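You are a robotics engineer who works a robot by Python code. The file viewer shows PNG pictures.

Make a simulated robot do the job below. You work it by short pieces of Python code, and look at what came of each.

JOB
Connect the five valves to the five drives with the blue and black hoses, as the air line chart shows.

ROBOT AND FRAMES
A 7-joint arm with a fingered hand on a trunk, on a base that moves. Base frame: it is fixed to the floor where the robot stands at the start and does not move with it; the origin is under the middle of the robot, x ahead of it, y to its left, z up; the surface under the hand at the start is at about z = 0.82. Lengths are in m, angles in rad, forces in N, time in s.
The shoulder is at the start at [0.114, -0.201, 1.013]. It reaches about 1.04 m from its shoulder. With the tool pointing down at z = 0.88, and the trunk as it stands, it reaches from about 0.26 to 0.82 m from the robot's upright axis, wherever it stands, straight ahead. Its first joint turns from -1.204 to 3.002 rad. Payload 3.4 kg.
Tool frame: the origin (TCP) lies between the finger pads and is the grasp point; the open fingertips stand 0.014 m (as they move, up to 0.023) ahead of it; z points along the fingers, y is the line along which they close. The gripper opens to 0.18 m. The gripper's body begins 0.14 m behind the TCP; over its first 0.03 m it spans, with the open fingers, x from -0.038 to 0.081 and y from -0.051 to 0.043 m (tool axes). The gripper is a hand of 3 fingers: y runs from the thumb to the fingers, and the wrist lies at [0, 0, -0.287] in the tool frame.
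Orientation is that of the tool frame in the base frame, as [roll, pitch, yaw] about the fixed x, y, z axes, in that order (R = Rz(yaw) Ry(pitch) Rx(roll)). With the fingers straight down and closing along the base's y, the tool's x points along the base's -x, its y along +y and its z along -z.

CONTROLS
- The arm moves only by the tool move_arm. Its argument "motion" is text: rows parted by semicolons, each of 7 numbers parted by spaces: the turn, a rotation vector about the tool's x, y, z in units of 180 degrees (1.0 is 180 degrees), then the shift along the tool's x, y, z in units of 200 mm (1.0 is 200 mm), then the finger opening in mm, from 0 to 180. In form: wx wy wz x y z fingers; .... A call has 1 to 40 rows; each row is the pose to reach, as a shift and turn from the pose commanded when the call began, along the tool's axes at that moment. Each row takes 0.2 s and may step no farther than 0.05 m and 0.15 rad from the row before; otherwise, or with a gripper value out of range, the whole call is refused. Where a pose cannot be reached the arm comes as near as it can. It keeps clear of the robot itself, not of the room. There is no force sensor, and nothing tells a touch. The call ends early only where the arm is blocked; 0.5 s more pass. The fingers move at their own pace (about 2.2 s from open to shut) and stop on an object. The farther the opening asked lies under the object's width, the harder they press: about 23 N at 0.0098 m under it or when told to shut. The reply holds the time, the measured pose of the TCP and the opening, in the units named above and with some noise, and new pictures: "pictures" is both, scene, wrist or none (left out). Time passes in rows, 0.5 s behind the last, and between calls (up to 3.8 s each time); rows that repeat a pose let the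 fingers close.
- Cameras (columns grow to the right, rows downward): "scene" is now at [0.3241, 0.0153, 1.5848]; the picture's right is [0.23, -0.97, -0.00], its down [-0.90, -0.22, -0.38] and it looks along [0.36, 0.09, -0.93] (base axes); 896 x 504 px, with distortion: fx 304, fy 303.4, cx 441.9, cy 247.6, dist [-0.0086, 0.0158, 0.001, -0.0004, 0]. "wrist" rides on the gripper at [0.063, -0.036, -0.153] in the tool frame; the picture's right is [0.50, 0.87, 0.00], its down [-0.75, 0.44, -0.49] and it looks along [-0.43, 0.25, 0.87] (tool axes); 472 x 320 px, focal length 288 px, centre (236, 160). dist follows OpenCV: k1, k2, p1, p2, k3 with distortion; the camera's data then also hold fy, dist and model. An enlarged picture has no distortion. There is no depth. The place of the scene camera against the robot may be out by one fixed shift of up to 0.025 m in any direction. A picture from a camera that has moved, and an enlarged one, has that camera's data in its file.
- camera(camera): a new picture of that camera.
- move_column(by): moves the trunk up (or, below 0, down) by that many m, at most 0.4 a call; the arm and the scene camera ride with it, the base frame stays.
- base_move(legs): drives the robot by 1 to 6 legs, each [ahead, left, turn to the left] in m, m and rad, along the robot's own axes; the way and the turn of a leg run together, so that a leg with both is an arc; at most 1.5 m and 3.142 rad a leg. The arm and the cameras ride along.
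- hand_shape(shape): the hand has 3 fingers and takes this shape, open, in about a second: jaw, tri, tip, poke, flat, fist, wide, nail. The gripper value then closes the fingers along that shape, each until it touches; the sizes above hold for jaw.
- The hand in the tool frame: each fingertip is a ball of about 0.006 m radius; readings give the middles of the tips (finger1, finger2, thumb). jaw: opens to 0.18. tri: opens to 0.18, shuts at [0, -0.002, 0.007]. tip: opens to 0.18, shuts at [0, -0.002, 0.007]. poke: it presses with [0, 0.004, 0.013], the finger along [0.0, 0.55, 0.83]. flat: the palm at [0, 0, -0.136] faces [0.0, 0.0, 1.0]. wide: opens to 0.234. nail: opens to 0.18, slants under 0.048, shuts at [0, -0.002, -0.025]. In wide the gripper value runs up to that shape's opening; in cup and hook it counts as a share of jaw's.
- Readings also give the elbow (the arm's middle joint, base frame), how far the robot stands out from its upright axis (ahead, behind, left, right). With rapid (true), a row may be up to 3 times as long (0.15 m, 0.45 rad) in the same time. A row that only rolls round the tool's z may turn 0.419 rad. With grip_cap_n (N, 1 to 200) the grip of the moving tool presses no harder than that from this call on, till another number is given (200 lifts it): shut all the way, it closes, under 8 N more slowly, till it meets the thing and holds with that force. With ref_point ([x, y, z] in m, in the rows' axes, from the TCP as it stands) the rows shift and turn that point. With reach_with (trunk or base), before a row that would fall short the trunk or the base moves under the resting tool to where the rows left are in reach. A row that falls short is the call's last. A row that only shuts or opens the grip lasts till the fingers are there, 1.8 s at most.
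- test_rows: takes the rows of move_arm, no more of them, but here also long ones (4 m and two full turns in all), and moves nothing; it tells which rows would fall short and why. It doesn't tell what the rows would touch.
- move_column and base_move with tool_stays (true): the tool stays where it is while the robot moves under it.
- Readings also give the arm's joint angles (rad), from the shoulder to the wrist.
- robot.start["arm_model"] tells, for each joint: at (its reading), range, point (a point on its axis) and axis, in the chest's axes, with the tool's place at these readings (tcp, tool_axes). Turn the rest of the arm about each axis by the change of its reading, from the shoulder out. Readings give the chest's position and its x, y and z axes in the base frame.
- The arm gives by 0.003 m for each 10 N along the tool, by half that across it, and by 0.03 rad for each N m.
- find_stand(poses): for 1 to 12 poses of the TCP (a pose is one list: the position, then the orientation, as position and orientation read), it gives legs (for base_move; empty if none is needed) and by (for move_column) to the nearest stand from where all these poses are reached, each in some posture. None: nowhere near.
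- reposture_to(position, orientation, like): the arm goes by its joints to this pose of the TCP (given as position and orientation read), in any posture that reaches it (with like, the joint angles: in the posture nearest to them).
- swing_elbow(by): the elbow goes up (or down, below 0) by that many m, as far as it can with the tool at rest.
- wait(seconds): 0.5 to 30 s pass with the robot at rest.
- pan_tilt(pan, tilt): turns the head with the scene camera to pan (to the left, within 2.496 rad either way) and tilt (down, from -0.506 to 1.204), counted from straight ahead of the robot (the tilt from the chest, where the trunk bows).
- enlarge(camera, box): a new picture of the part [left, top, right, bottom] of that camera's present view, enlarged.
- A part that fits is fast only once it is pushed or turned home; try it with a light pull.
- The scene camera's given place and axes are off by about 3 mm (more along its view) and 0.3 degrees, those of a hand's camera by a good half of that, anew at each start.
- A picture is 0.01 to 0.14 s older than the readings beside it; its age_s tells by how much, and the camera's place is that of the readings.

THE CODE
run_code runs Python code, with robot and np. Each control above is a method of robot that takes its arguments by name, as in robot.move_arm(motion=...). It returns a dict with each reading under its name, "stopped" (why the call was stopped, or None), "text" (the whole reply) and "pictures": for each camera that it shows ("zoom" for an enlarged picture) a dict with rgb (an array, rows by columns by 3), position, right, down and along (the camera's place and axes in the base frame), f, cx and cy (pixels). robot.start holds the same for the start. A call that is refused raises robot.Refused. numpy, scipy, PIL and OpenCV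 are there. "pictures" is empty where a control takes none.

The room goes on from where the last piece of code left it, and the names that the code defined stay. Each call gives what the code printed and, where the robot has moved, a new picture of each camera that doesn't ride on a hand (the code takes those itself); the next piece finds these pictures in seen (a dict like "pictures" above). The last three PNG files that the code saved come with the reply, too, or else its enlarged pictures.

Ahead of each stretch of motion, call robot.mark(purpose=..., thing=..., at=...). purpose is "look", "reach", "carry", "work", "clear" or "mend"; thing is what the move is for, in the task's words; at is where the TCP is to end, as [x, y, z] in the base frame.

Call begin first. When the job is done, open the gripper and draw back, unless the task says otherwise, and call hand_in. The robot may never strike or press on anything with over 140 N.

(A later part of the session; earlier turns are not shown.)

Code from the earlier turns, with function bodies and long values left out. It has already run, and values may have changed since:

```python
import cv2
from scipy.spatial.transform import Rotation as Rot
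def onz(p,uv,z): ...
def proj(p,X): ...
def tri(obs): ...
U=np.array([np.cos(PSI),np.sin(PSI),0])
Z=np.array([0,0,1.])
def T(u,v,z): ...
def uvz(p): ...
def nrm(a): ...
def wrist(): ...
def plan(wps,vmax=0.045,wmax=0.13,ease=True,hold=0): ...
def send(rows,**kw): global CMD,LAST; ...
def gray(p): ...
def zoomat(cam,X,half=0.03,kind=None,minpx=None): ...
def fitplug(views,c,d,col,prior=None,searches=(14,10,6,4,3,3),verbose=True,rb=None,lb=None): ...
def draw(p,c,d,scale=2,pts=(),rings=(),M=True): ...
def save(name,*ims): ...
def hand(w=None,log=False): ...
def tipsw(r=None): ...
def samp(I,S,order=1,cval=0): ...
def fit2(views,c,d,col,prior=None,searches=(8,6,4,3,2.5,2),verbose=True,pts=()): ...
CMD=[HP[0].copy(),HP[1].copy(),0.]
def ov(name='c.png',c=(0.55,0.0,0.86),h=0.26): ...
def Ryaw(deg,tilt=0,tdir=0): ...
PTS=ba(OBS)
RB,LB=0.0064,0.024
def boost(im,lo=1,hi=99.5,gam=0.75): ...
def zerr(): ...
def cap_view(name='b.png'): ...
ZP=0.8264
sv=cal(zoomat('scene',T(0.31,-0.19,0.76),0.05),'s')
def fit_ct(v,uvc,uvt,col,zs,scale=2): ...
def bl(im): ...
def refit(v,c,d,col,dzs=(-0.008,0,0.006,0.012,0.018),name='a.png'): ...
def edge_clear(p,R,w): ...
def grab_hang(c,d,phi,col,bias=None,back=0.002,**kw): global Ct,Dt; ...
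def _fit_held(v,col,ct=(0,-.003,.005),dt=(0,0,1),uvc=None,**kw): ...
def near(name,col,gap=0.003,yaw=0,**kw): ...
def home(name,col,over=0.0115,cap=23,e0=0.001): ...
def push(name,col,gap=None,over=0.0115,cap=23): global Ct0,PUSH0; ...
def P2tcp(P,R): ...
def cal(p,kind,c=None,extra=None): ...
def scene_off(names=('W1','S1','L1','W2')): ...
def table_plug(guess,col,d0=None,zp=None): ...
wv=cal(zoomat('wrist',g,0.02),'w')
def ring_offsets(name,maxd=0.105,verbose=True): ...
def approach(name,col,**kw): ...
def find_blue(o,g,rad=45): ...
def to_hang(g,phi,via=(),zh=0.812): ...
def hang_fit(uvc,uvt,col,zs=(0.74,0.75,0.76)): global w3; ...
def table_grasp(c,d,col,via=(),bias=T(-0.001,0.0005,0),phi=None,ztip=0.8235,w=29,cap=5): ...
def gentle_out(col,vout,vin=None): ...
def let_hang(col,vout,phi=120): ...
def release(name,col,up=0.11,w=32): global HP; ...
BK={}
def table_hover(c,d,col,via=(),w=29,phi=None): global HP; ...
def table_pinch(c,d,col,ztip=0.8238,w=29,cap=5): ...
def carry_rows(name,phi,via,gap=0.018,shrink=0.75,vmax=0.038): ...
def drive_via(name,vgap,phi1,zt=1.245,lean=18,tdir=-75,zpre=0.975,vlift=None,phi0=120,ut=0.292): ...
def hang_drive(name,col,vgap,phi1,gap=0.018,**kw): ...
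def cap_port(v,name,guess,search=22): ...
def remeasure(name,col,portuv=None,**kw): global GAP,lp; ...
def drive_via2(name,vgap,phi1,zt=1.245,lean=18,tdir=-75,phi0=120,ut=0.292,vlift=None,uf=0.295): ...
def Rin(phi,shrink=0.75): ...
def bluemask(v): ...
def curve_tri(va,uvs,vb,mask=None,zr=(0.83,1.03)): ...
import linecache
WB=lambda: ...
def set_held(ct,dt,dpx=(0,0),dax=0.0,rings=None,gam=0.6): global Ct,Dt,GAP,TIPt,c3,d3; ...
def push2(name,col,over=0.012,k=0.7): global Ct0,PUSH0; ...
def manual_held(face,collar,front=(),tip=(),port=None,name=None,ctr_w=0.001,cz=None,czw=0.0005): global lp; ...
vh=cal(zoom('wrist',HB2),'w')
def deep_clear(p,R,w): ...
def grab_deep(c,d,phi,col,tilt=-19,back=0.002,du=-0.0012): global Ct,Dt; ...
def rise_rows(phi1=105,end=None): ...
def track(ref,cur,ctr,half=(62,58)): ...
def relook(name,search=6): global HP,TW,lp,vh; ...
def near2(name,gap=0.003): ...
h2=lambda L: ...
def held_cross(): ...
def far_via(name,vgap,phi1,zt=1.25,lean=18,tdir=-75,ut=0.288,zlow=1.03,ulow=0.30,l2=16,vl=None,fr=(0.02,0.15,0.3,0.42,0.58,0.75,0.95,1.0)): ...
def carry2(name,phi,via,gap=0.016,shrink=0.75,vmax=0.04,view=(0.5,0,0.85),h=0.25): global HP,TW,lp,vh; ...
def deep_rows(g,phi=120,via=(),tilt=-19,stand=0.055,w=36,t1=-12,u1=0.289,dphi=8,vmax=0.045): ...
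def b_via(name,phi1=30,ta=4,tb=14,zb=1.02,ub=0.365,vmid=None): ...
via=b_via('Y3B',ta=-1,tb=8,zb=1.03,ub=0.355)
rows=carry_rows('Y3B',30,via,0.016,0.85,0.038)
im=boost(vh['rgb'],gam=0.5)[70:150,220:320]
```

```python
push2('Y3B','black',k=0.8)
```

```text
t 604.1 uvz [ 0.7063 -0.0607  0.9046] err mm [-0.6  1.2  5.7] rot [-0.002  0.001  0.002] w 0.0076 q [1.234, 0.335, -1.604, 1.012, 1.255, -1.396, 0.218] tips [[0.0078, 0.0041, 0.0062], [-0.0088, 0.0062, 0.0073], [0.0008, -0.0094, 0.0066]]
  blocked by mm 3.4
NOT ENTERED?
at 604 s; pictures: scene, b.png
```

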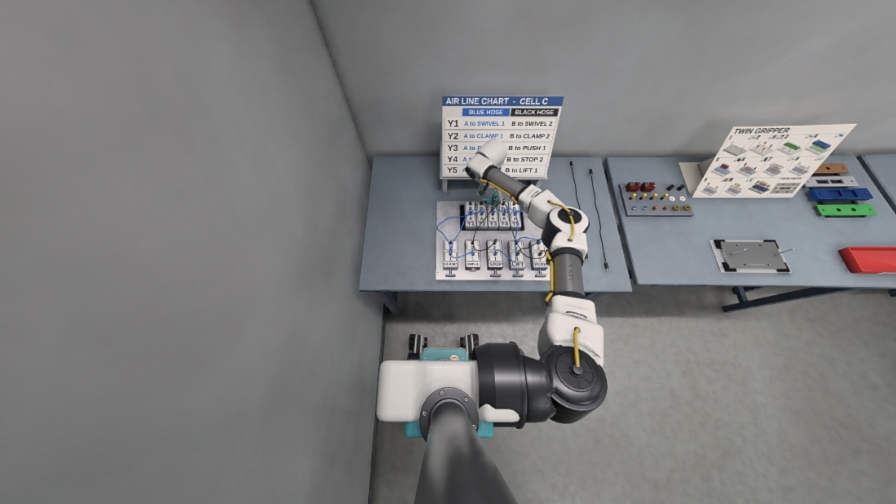

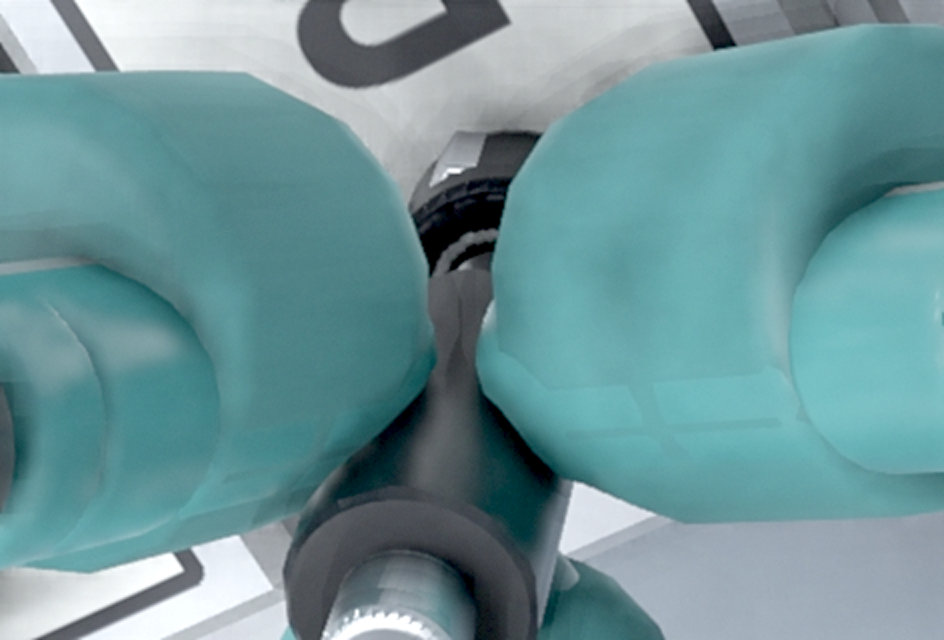

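```python
def home2(over=0.012,e0=0.002):
    p0=PUSH0;R=CMD[1];send([(p0-h*Z,R,0) for h in (0.010,0.015,0.020,0.013+over)],grip_cap_n=23);e=zerr()-e0
    print('  push mm',round(e*1e3,1),'hand travel past entry',round((0.013+over-e)*1e3,1));cap_view();push.e=e
home2(over=0.013)
```

```text
t 605.1 uvz [ 0.7062 -0.0588  0.8939] err mm [-0.9  3.1 13. ] rot [-0.001 -0.005  0.002] w 0.0098 q [1.216, 0.314, -1.604, 0.967, 1.246, -1.375, 0.199] tips [[0.0077, 0.0021, 0.0052], [-0.0088, 0.0062, 0.0073], [-0.0002, -0.0083, 0.0061]]
  push mm 11.0 hand travel past entry 15.0
at 605 s; pictures: scene, b.png
```

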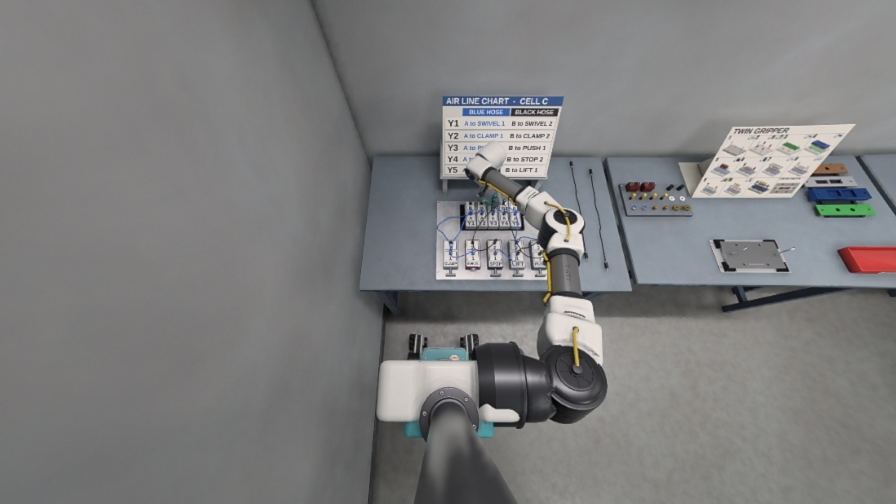

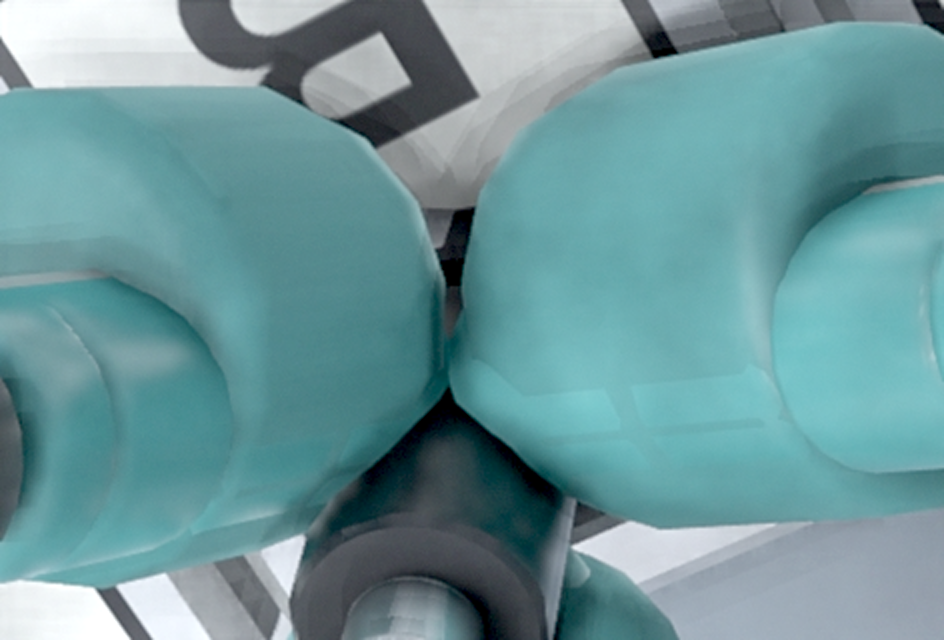

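```python
release('Y3B','black',up=0.165);o=ov('b.png',(0.55,-0.12,0.86),0.24)
```

```text
t 607.3 uvz [ 0.7072 -0.0632  1.0486] err mm [ 0.6 -1.2  2.7] rot [-0.002  0.     0.003] w 0.0319 q [1.408, 0.443, -1.532, 1.241, 1.339, -1.616, 0.281] tips [[0.0198, 0.0111, 0.0068], [-0.0199, 0.0109, 0.0083], [0.0004, -0.0225, 0.0071]]
at 607 s; pictures: scene, a.png, b.png
```

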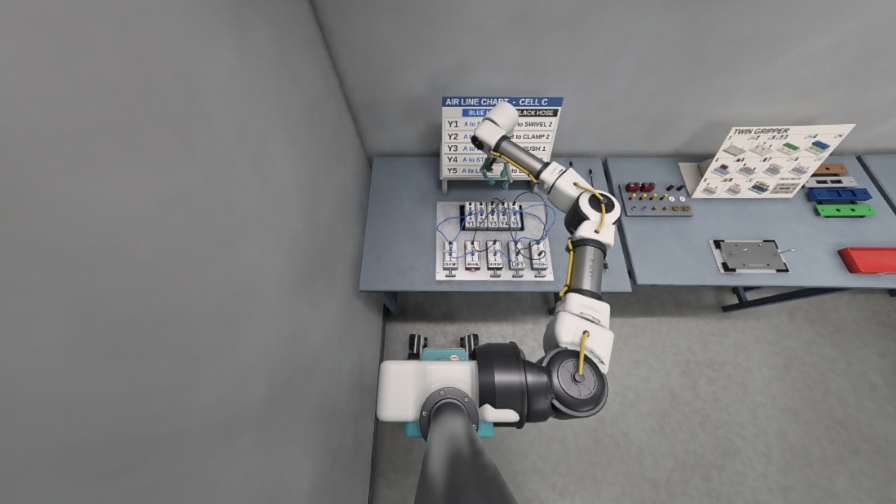

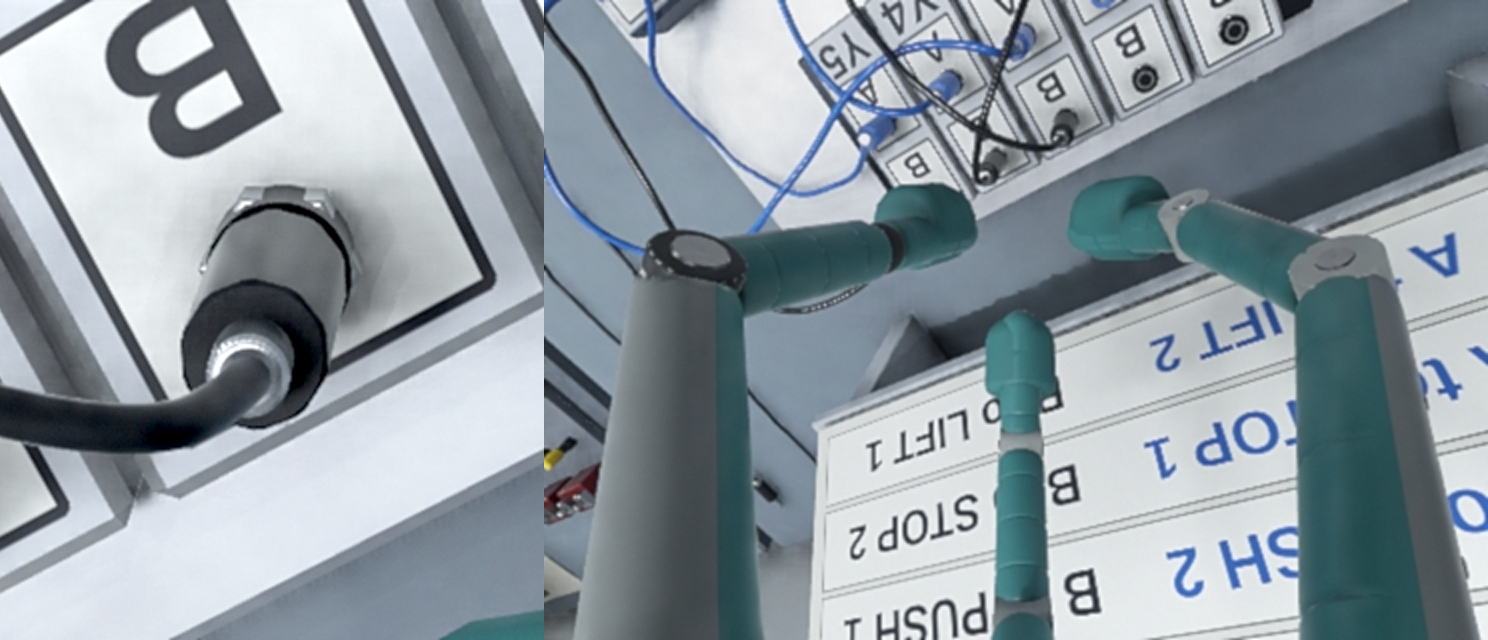

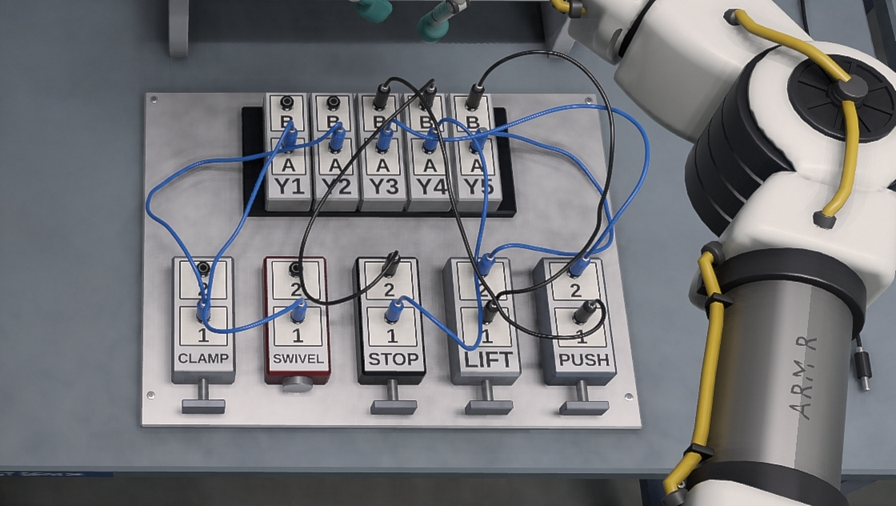

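```python
w_=cal(wrist(),'w');HPn=hand();Rc=np.stack([w_['right'],w_['down'],w_['along']],1);Rrel=HPn[1].T@Rc
Rh=Rot.from_rotvec([-0.005,0,0.002]).as_matrix()@Ryaw(92,10);Rc2=Rh@Rrel
pv=dict(position=T(0.311,-0.2316,1.2346),right=Rc2[:,0],down=Rc2[:,1],along=Rc2[:,2],f=w_['f']*2,cx=w_['cx']*2+.5,cy=w_['cy']*2+.5,rgb=np.zeros((640,944,3),np.uint8))
print({k:np.round(proj(pv,PTS[k])) for k in ('W2','C2','Y5B')},'seen: W2 (557,524) C2 (641,563) Y5B (254,607)')
zs=cal(zoomat('scene',T(0.55,0.06,0.9),0.085),'s');save('b.png',zs['rgb'])
print('W1 hose');_=curve_tri(pv,[(603,512),(620,528),(660,541),(700,548),(720,549),(690,555),(640,576),(590,606),(558,636)],zs,zr=(0.86,1.02))
print('C1 hose');_=curve_tri(pv,[(688,545),(698,570),(701,600),(696,636)],zs,zr=(0.86,1.02))
```

```text
{'W2': array([561., 529.]), 'C2': array([645., 567.]), 'Y5B': array([254., 613.])} seen: W2 (557,524) C2 (641,563) Y5B (254,607)
W1 hose
(603, 512) [(np.float64(0.486), np.float64(0.025), np.float64(0.898)), (np.float64(0.439), np.float64(-0.043), np.float64(0.988)), (np.float64(0.423), np.float64(-0.067), np.float64(1.018))]
(620, 528) [(np.float64(0.479), np.float64(0.026), np.float64(0.922)), (np.float64(0.435), np.float64(-0.042), np.float64(1.004))]
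(660, 541) [(np.float64(0.505), np.float64(0.114), np.float64(0.863)), (np.float64(0.502), np.float64(0.108), np.float64(0.869)), (np.float64(0.461), np.float64(0.035), np.float64(0.947)), (np.float64(0.457), np.float64(0.028), np.float64(0.955)), (np.float64(0.423), np.float64(-0.032), np.float64(1.02))]
(700, 548) [(np.float64(0.477), np.float64(0.114), np.float64(0.898)), (np.float64(0.448), np.float64(0.052), np.float64(0.958)), (np.float64(0.44), np.float64(0.035), np.float64(0.975))]
(720, 549) [(np.float64(0.464), np.float64(0.113), np.float64(0.913)), (np.float64(0.442), np.float64(0.064), np.float64(0.959))]
(690, 555) [(np.float64(0.487), np.float64(0.111), np.float64(0.898)), (np.float64(0.449), np.float64(0.037), np.float64(0.971))]
(640, 576) [(np.float64(0.546), np.float64(0.125), np.float64(0.86)), (np.float64(0.531), np.float64(0.102), np.float64(0.884))]
(590, 606) [(np.float64(0.57), np.float64(0.076), np.float64(0.891))]
(558, 636) [(np.float64(0.601), np.float64(0.063), np.float64(0.901))]
C1 hose
(688, 545) [(np.float64(0.487), np.float64(0.118), np.float64(0.883)), (np.float64(0.483), np.float64(0.11), np.float64(0.892)), (np.float64(0.452), np.float64(0.048), np.float64(0.954)), (np.float64(0.445), np.float64(0.034), np.float64(0.968))]
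(698, 570) [(np.float64(0.489), np.float64(0.115), np.float64(0.909)), (np.float64(0.486), np.float64(0.109), np.float64(0.915)), (np.float64(0.449), np.float64(0.037), np.float64(0.983)), (np.float64(0.446), np.float64(0.031), np.float64(0.989))]
(701, 600) [(np.float64(0.503), np.float64(0.121), np.float64(0.924)), (np.float64(0.496), np.float64(0.107), np.float64(0.935))]
(696, 636) [(np.float64(0.531), np.float64(0.136), np.float64(0.928)), (np.float64(0.508), np.float64(0.098), np.float64(0.959))]
at 607 s; pictures: b.png
```

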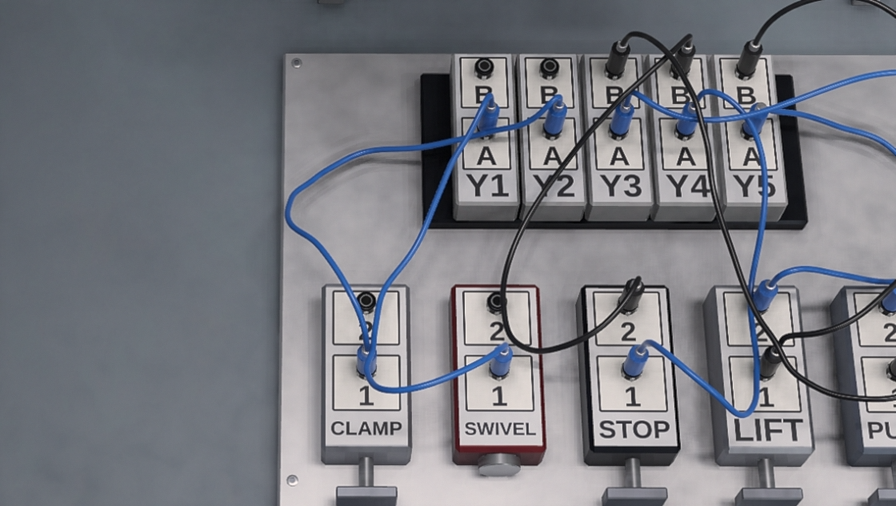

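```python
c,d=BK[3];c=c+T(0.001,-0.002,0)
res=table_hover(c,d,'black',via=[(T(0.64,-0.18,1.06),Ryaw(48,4,90),30),(T(0.53,-0.39,1.01),Ryaw(80,0),29)])
if res: c,d=res
```

```text
15 rows: every row is in reach
fingertips at the last pose, as now bent (base frame): [[0.523, -0.371, 0.859], [0.563, -0.366, 0.858], [0.547, -0.401, 0.859]]
t 610.7 uvz [ 0.4952 -0.4406  0.8667] err mm [-1.5  1.5  4.2] rot [-0.002 -0.002  0.   ] w 0.0294 q [1.1, 1.239, -1.641, 1.47, 1.445, -1.042, -1.292] tips [[0.0179, 0.0107, 0.0063], [-0.0181, 0.0094, 0.0079], [0.0004, -0.0207, 0.0067]]
fit {'body': 83, 'collar': 7, 'stem': 49} score 80.2 c [ 0.4954 -0.4428  0.8264] d [-0.9966 -0.0828 -0.0001]
shift mm [-1.  3.  0.] hand bias [-2.1  0.3  4.7]
at 611 s; pictures: scene, a.png
```

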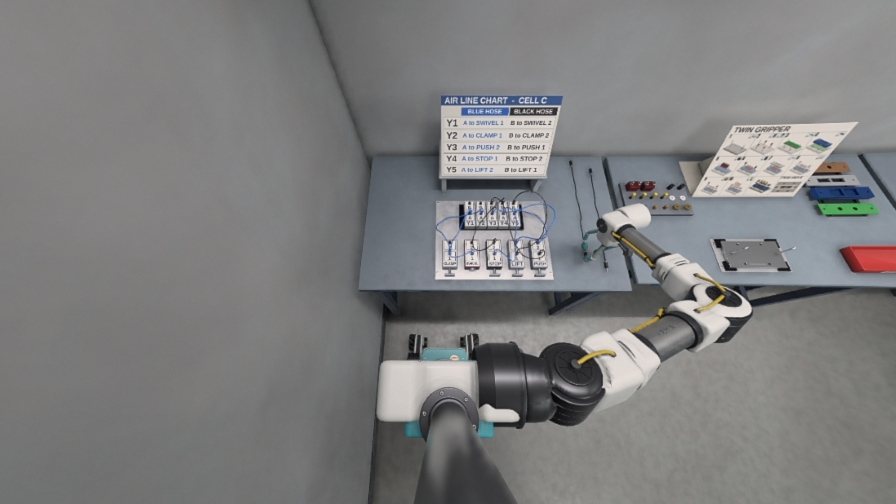

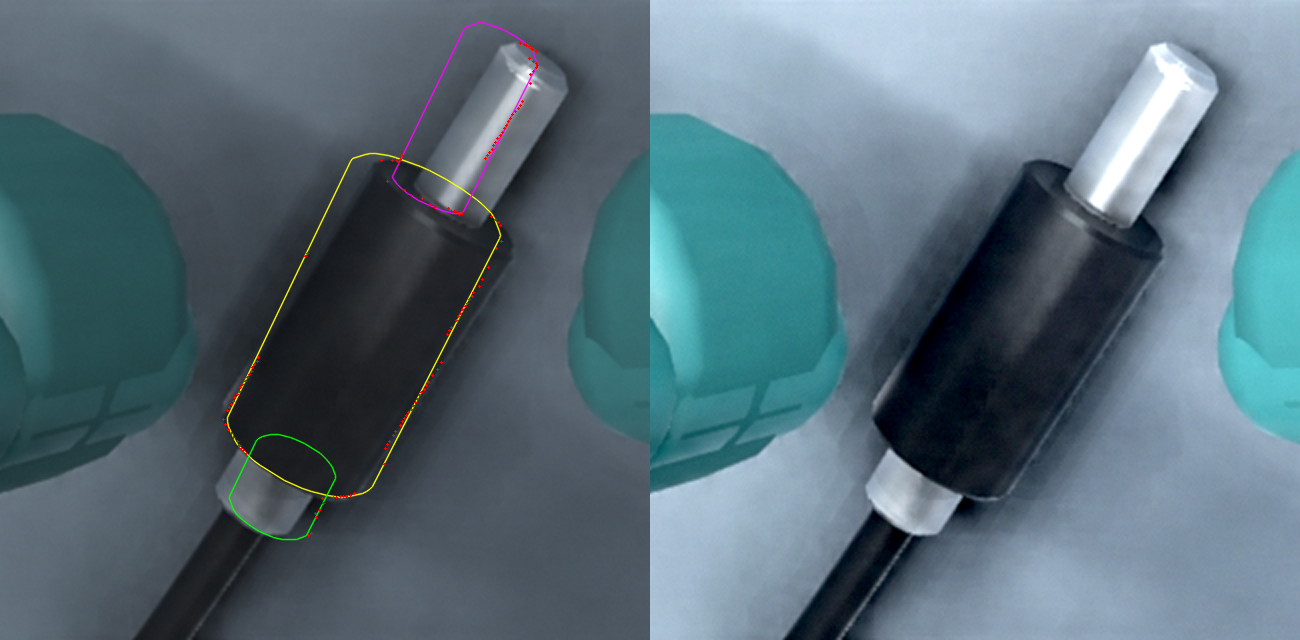

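```python
c0=BK[3][0]+T(0.001,-0.002,0);z=cal(zoomat('wrist',c0,0.025),'w')
A=onz(z,((255+150)/2,507/2),ZP);B=onz(z,((534+150)/2,68/2),ZP);d=nrm(B-A);c=0.5*(A+B)-0.0035*d;print(uvz(c),uvz(d),np.linalg.norm(B-A))
c,d=fit2([z],c,d,'black',prior=lambda c,d:[d[2]/0.003,(c[2]-ZP)/0.0001],searches=(6,4,3,2.5));d=nrm(d*[1,1,0]);save('a.png',draw(z,c,d)[:,150:800]);HP=hand();print(uvz(HP[0]-CMD[0])*1e3)
```

```text
[ 0.4957 -0.4422  0.8264] [-0.9998  0.018   0.    ] 0.04170285846143683
fit {'body': 130, 'collar': 20, 'stem': 113} score 225.4 c [ 0.4956 -0.4424  0.8264] d [-0.9996  0.027   0.0004]
[-2.1481  0.2948  4.6589]
at 611 s; pictures: a.png
```

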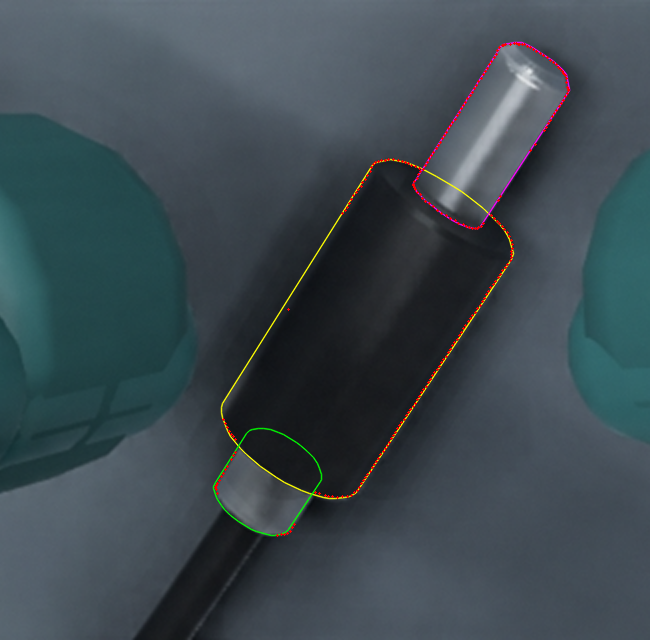

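```python
table_pinch(c+0.0005*U,d,'black',ztip=0.8220)
```

```text
5 rows: every row is in reach
fingertips at the last pose, as now bent (base frame): [[0.527, -0.367, 0.826], [0.563, -0.364, 0.826], [0.548, -0.397, 0.826]]
t 612.6 uvz [ 0.4966 -0.4394  0.8345] err mm [-1.5 -0.5  4.5] rot [-0.004  0.001  0.002] w 0.0169 q [1.047, 1.187, -1.642, 1.398, 1.447, -0.988, -1.281] tips [[0.0097, 0.0072, 0.006], [-0.0117, 0.0084, 0.0068], [-0.0002, -0.0139, 0.0074]]
   tips uvz [[487.6, -432.9, 827.8], [509.0, -432.2, 826.9], [497.0, -454.2, 826.4]]
   plug [ 496.1 -442.4  826.4]
at 613 s; pictures: scene, a.png
```

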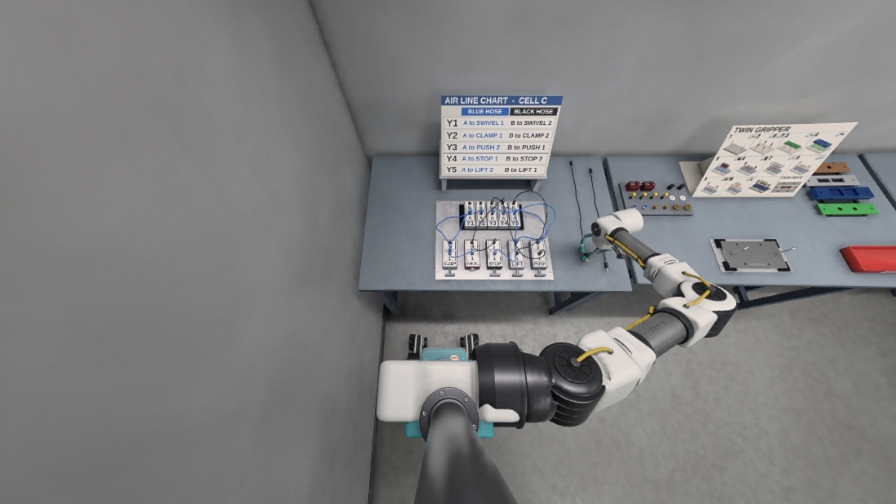

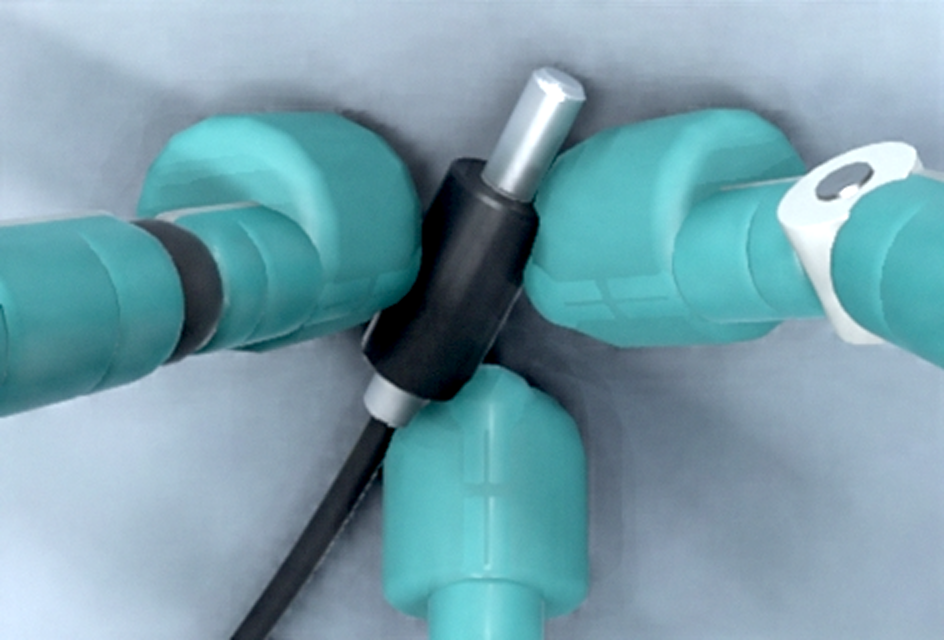

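```python
ok=gentle_out('black',-0.384,-0.392)
if not ok: h=zoomat('wrist',tipsw().mean(0),0.06);save('a.png',cv2.resize(boost(h['rgb']),None,fx=2,fy=2,interpolation=cv2.INTER_CUBIC))
```

```text
10 rows: every row is in reach
fingertips at the last pose, as now bent (base frame): [[0.387, -0.337, 0.834], [0.407, -0.334, 0.833], [0.398, -0.356, 0.832]]
t 615.5 uvz [ 0.3521 -0.3868  0.8411] err mm [-2.1  1.4  5.1] rot [-0.    -0.001 -0.   ] w 0.0162 q [0.894, 1.494, -1.691, 1.932, 1.159, -0.866, -0.963] tips [[0.0113, 0.0057, 0.0057], [-0.0109, 0.0078, 0.0071], [-0.0002, -0.0139, 0.0074]]
   pinch gap 20.6
[2, 1, 7, 12, 13, 15, 19, 20]
8 rows: every row is in reach
fingertips at the last pose, as now bent (base frame): [[0.331, -0.337, 0.769], [0.351, -0.334, 0.778], [0.343, -0.356, 0.773]]
t 618.7 uvz [ 0.2959 -0.382   0.7798] err mm [-0.2 -1.5  3.6] rot [-0.006  0.003  0.001] w 0.0156 q [0.688, 1.532, -2.032, 1.695, -0.956, -0.298, 0.956] tips [[0.0104, 0.0054, 0.0072], [-0.0109, 0.0078, 0.0071], [-0.0002, -0.0139, 0.0074]]
   pinch gap 20.5
at 619 s; pictures: scene, a.png, b.png
```

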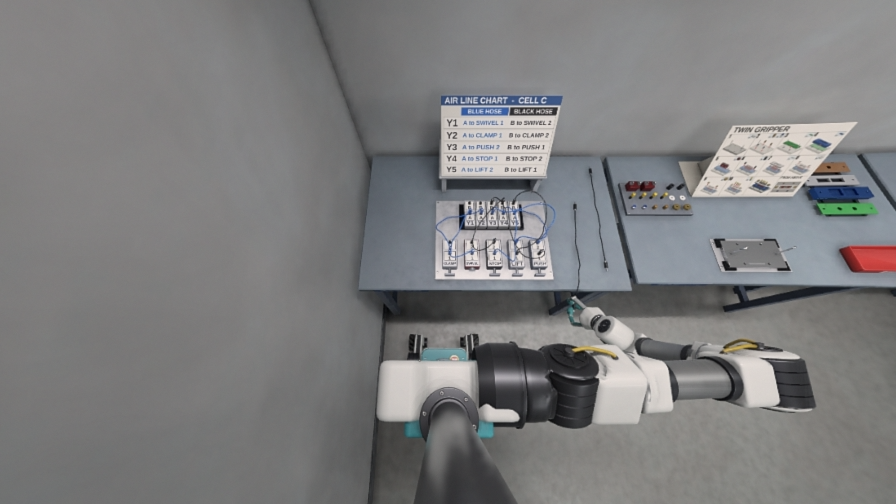

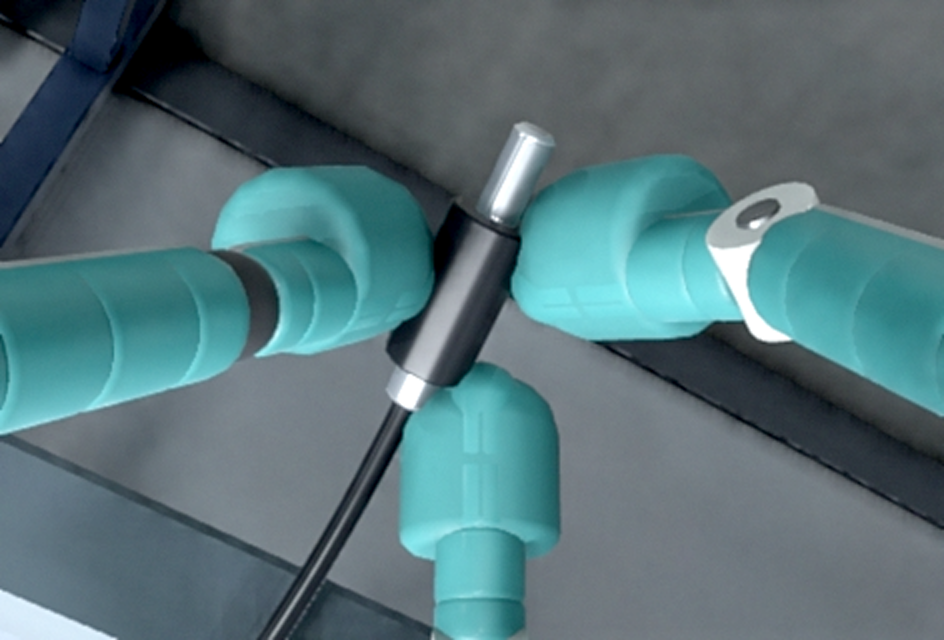

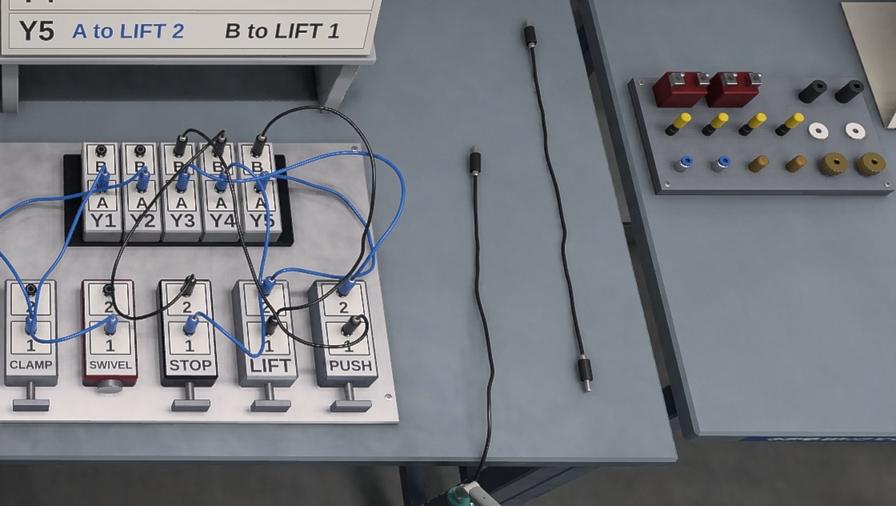

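```python
c5,d5=table_plug(onz(ov('b.png',(0.6,-0.384,0.82),0.3),(585,370),ZP),'black');BK[5]=(c5,d5)
let_hang('black',-0.386)
```

```text
fit n [88] rms 1.42 c [ 0.4524 -0.5142  0.8264] d [-0.9978  0.0656 -0.    ]
9 rows: every row is in reach
fingertips at the last pose, as now bent (base frame): [[0.338, -0.352, 0.786], [0.355, -0.338, 0.786], [0.359, -0.361, 0.786]]
t 622.1 uvz [ 0.3078 -0.3884  0.7958] err mm [0.6 1.6 5.8] rot [-0.005  0.003 -0.   ] w 0.0353 q [1.016, 1.487, -2.033, 1.915, 0.965, -0.651, -1.333] tips [[0.0208, 0.0123, 0.0067], [-0.02, 0.0115, 0.0074], [-0.0005, -0.025, 0.0081]]
at 623 s; pictures: scene, b.png, c.png, a.png
```

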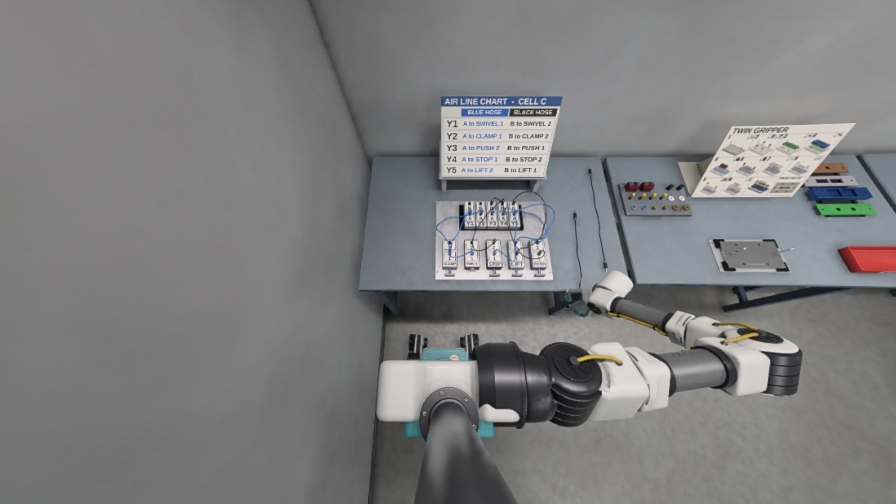

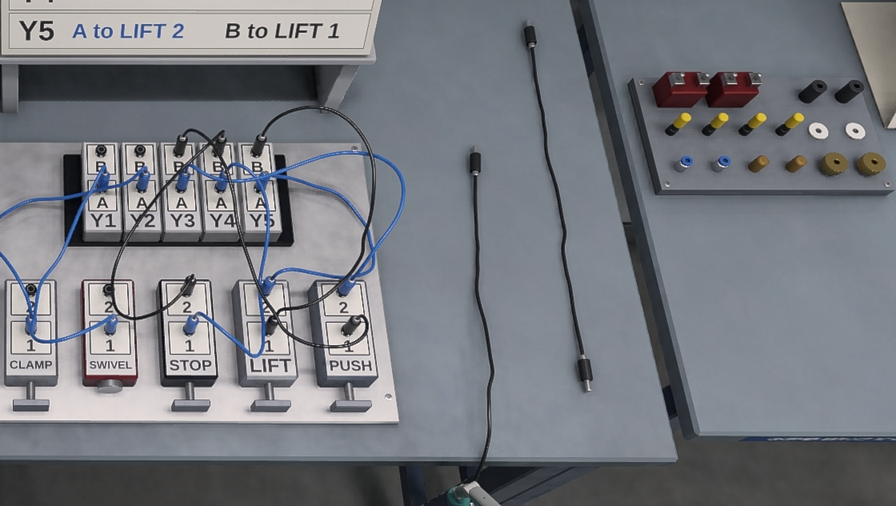

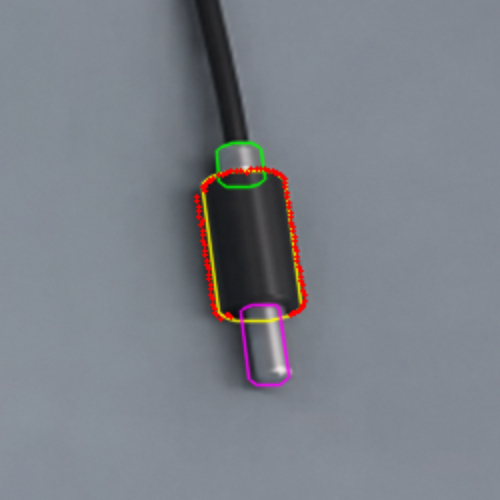

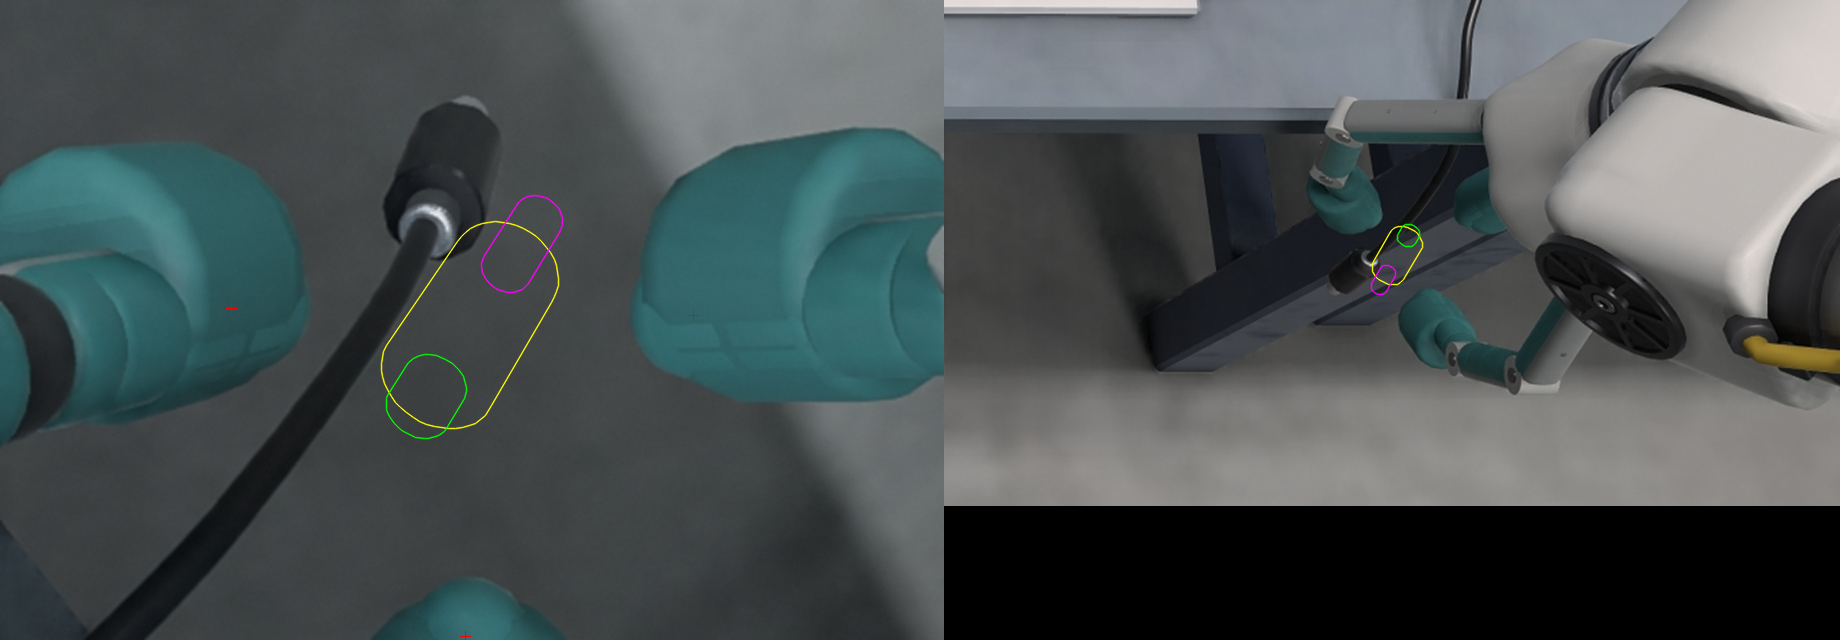

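```python
X,e=tri([(wv,np.array([427,229])/2),(sv,(426,259))]);print('collar',uvz(X),e)
cc,dd=fit_ct(wv,(427,229),(470,113),'black',(X[2]-0.017,X[2]-0.022));c_old=cc.copy()
w3=cal(zoomat('wrist',cc,0.02),'w');cc,dd=refit(w3,cc,dd,'black',dzs=(-0.005,0,0.005),name='b.png');sc=fit2.score;print('moved mm',uvz(cc-c_old)*1e3)
if sc>170 and np.linalg.norm(cc-c_old)<0.006:
    for tl in (-10,-12,-14,-16,-18):
        R=Ryaw(120,tl);p=cc-0.001*dd-0.0012*U-R@np.array([0,0,.007])
        if deep_clear(p,R,25)>0.006: break
    print('tilt',tl);r=grab_deep(cc,dd,120,'black',tilt=tl,back=0.001)
```

```text
collar [ 0.3135 -0.3915  0.7255] [0.00022538789370268322, 0.0002253878937027248]
128 [ 0.3118 -0.3916  0.7079] [-0.1133 -0.009  -0.9935]
125 [ 0.3118 -0.3915  0.7076] [-0.1137 -0.0095 -0.9935]
0 [ 0.3126 -0.3904  0.7033] [-0.119  -0.0141 -0.9928]
0 [ 0.3118 -0.3916  0.7079] [-0.1133 -0.009  -0.9935]
0 [ 0.3109 -0.3928  0.7125] [-0.1076 -0.0039 -0.9942]
moved mm [ 0.8749  1.1971 -4.6168]
at 627 s; pictures: a.png, b.png
```

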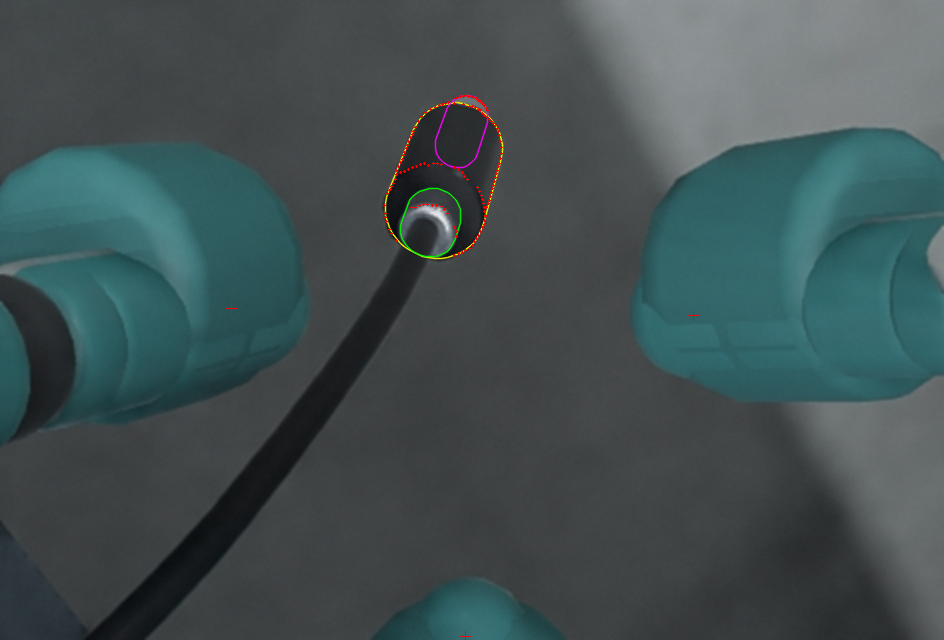

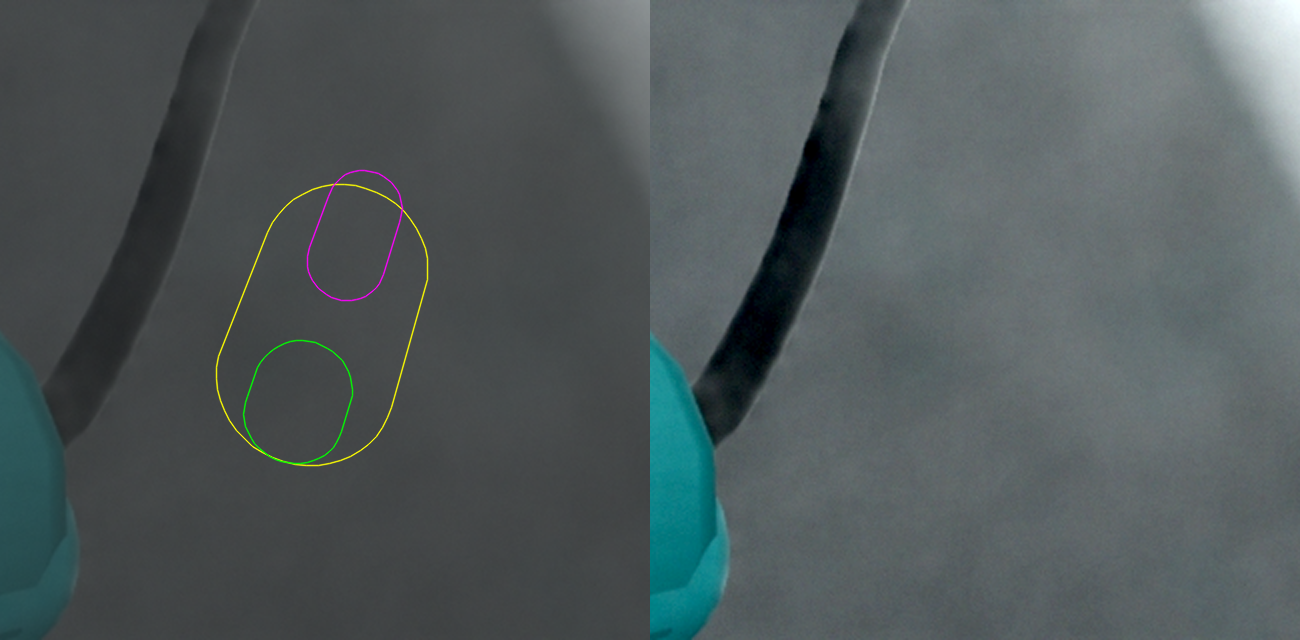

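```python
z=cal(zoomat('scene',T(0.40,-0.40,0.82),0.05,minpx=25),'s');vs=np.arange(-0.425,-0.36,0.0005)
val=samp(gray(z),proj(z,np.array([T(0.37,v_,0.822) for v_ in vs])));vh_=vs[val.argmin()];print(val.min(),np.median(val),vh_)
if val.min()<0.5*np.median(val):
    R=Ryaw(120,-14);p=T(0.320,vh_+0.003,0.745)-R@np.array([0,0,.007]);print(deep_clear(p,R,30))
    robot.mark(purpose='mend',thing='sliding black hose',at=[float(x) for x in p])
    rows=plan([(p,R,30)],vmax=0.035,ease=False)+[(p,R,0),(p,R,0)];send(rows,grip_cap_n=14)
save('c.png',z['rgb']);save('a.png',cv2.resize(wrist()['rgb'],None,fx=2,fy=2,interpolation=cv2.INTER_CUBIC));o=ov('b.png',(0.45,-0.384,0.7),0.35)
```

```text
23.390890631801323 141.02058030220513 -0.4165
0.0017538255572993131
t 634.9 uvz [ 0.3167 -0.4142  0.7555] err mm [-1.5 -0.9  3.7] rot [-0.004  0.002  0.003] w 0.0 q [0.771, 1.463, -2.016, 1.724, 0.33, -0.271, -0.794] tips [[0.0029, 0.0032, 0.0088], [-0.0043, 0.0036, 0.0081], [0.0001, -0.0036, 0.0069]]
at 635 s; pictures: scene, c.png, a.png, b.png
```

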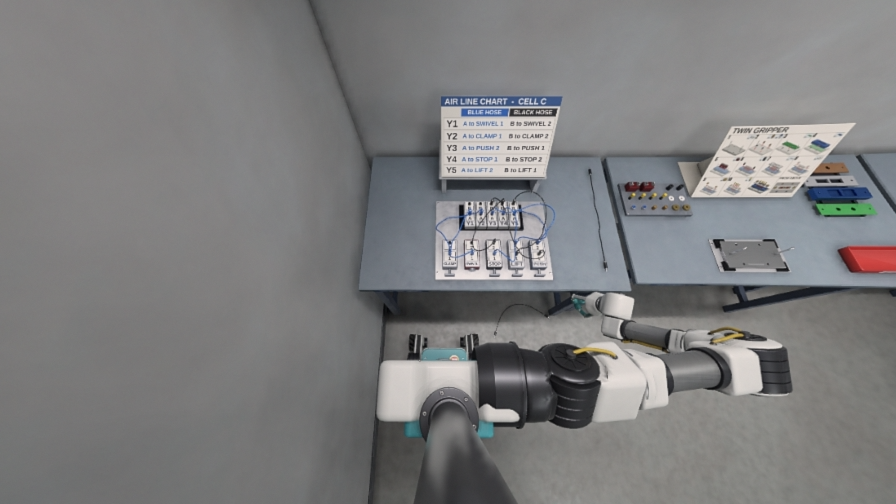

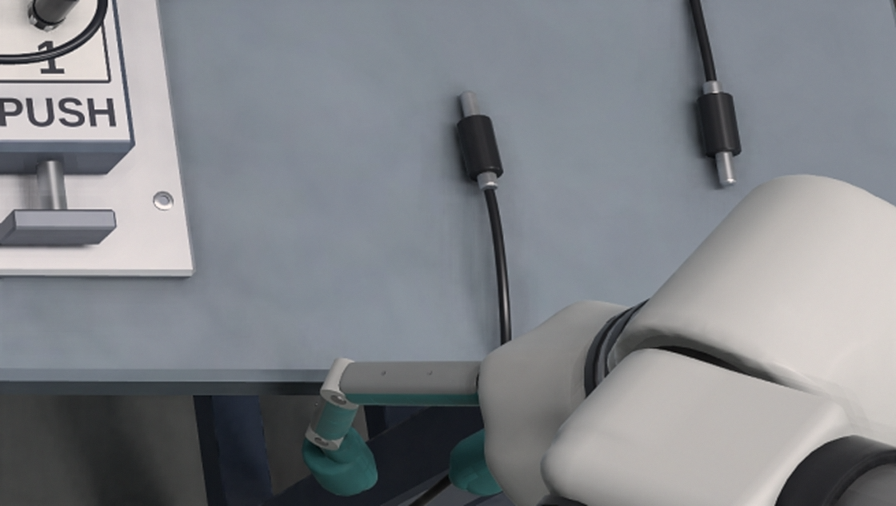

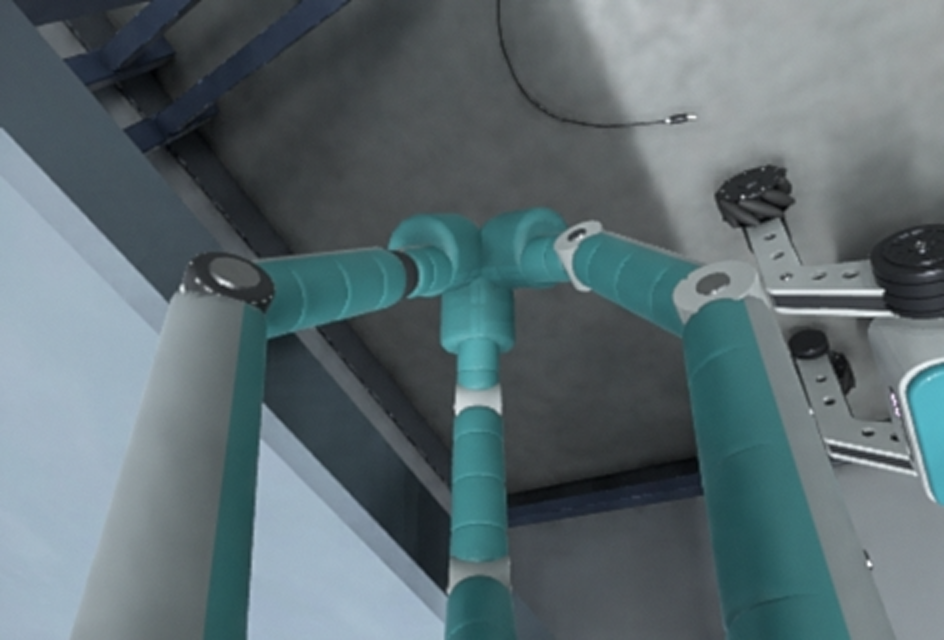

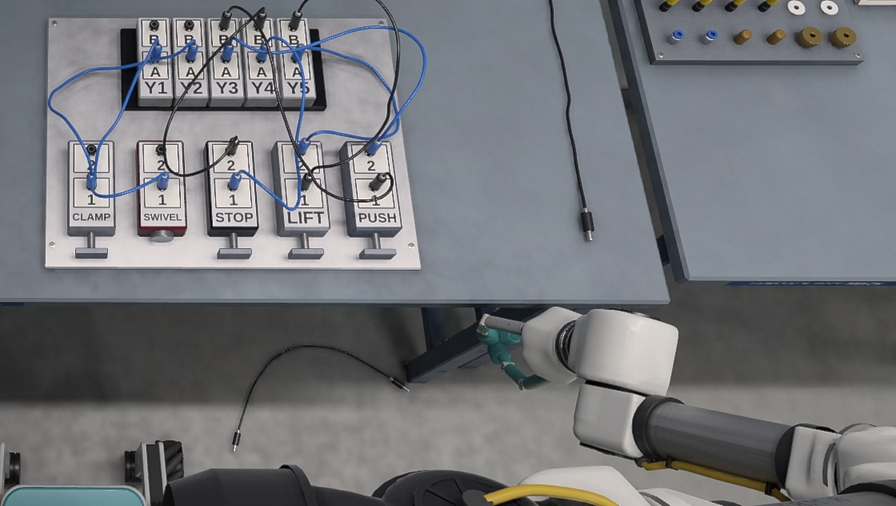

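```python
ks=sorted([k for k in linecache.cache if k.startswith('code')],key=lambda k:int(k[4:]))
hit=[k for k in ks if any(s in ''.join(linecache.getlines(k)) for s in ('move_column','base_move','hand_shape'))];print(hit)
```

```text
['code7', 'code11', 'code37', 'code41', 'code54', 'code114', 'code115', 'code116', 'code120', 'code121', 'code122', 'code124', 'code126', 'code296']
at 635 s; pictures: none, as the robot has not moved
```

```python
o=ov('b.png',(0.45,-0.384,0.7),0.35)
for nm,uvb,uvs in (('A',(237,438),(235,450)),('B',(396,382),(408,390))):
    g=onz(o,uvb,0.0064);print(nm,uvz(g),uvz(nrm(onz(o,uvs,0.0064)-g)))
for nm,q in dict(foot1=(410,383),foot2=(407,368),wheel=(182,442),wheel2=(182,470)).items(): print(nm,uvz(onz(o,q,0.0)))
gA=onz(o,(237,438),0.0064);dA=nrm(onz(o,(235,450),0.0064)-gA)
z=cal(zoomat('scene',gA,0.03,minpx=20),'s');cF,dF=fitplug([z],gA,dA,'black',lambda c,d:[d[2]/0.0003,(c[2]-0.0064)/0.0001],searches=(12,8,6,4,3),rb=RB);save('a.png',draw(z,cF,dF,scale=1))
print(robot.camera(camera='scene')['text'])
```

```text
A [ 0.2796 -0.1895  0.0064] [-0.9751  0.2216  0.    ]
B [ 0.3928 -0.5173  0.0064] [-0.5782 -0.8159  0.    ]
foot1 [ 0.3921 -0.5475  0.    ]
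foot2 [ 0.4225 -0.5451  0.    ]
wheel [ 0.2715 -0.0809  0.    ]
wheel2 [ 0.2182 -0.0791  0.    ]
fit n [71] rms 0.58 c [ 0.2783 -0.1884  0.0064] d [-0.9637  0.267   0.    ]
taken
at 635 s; pictures: b.png, a.png
```

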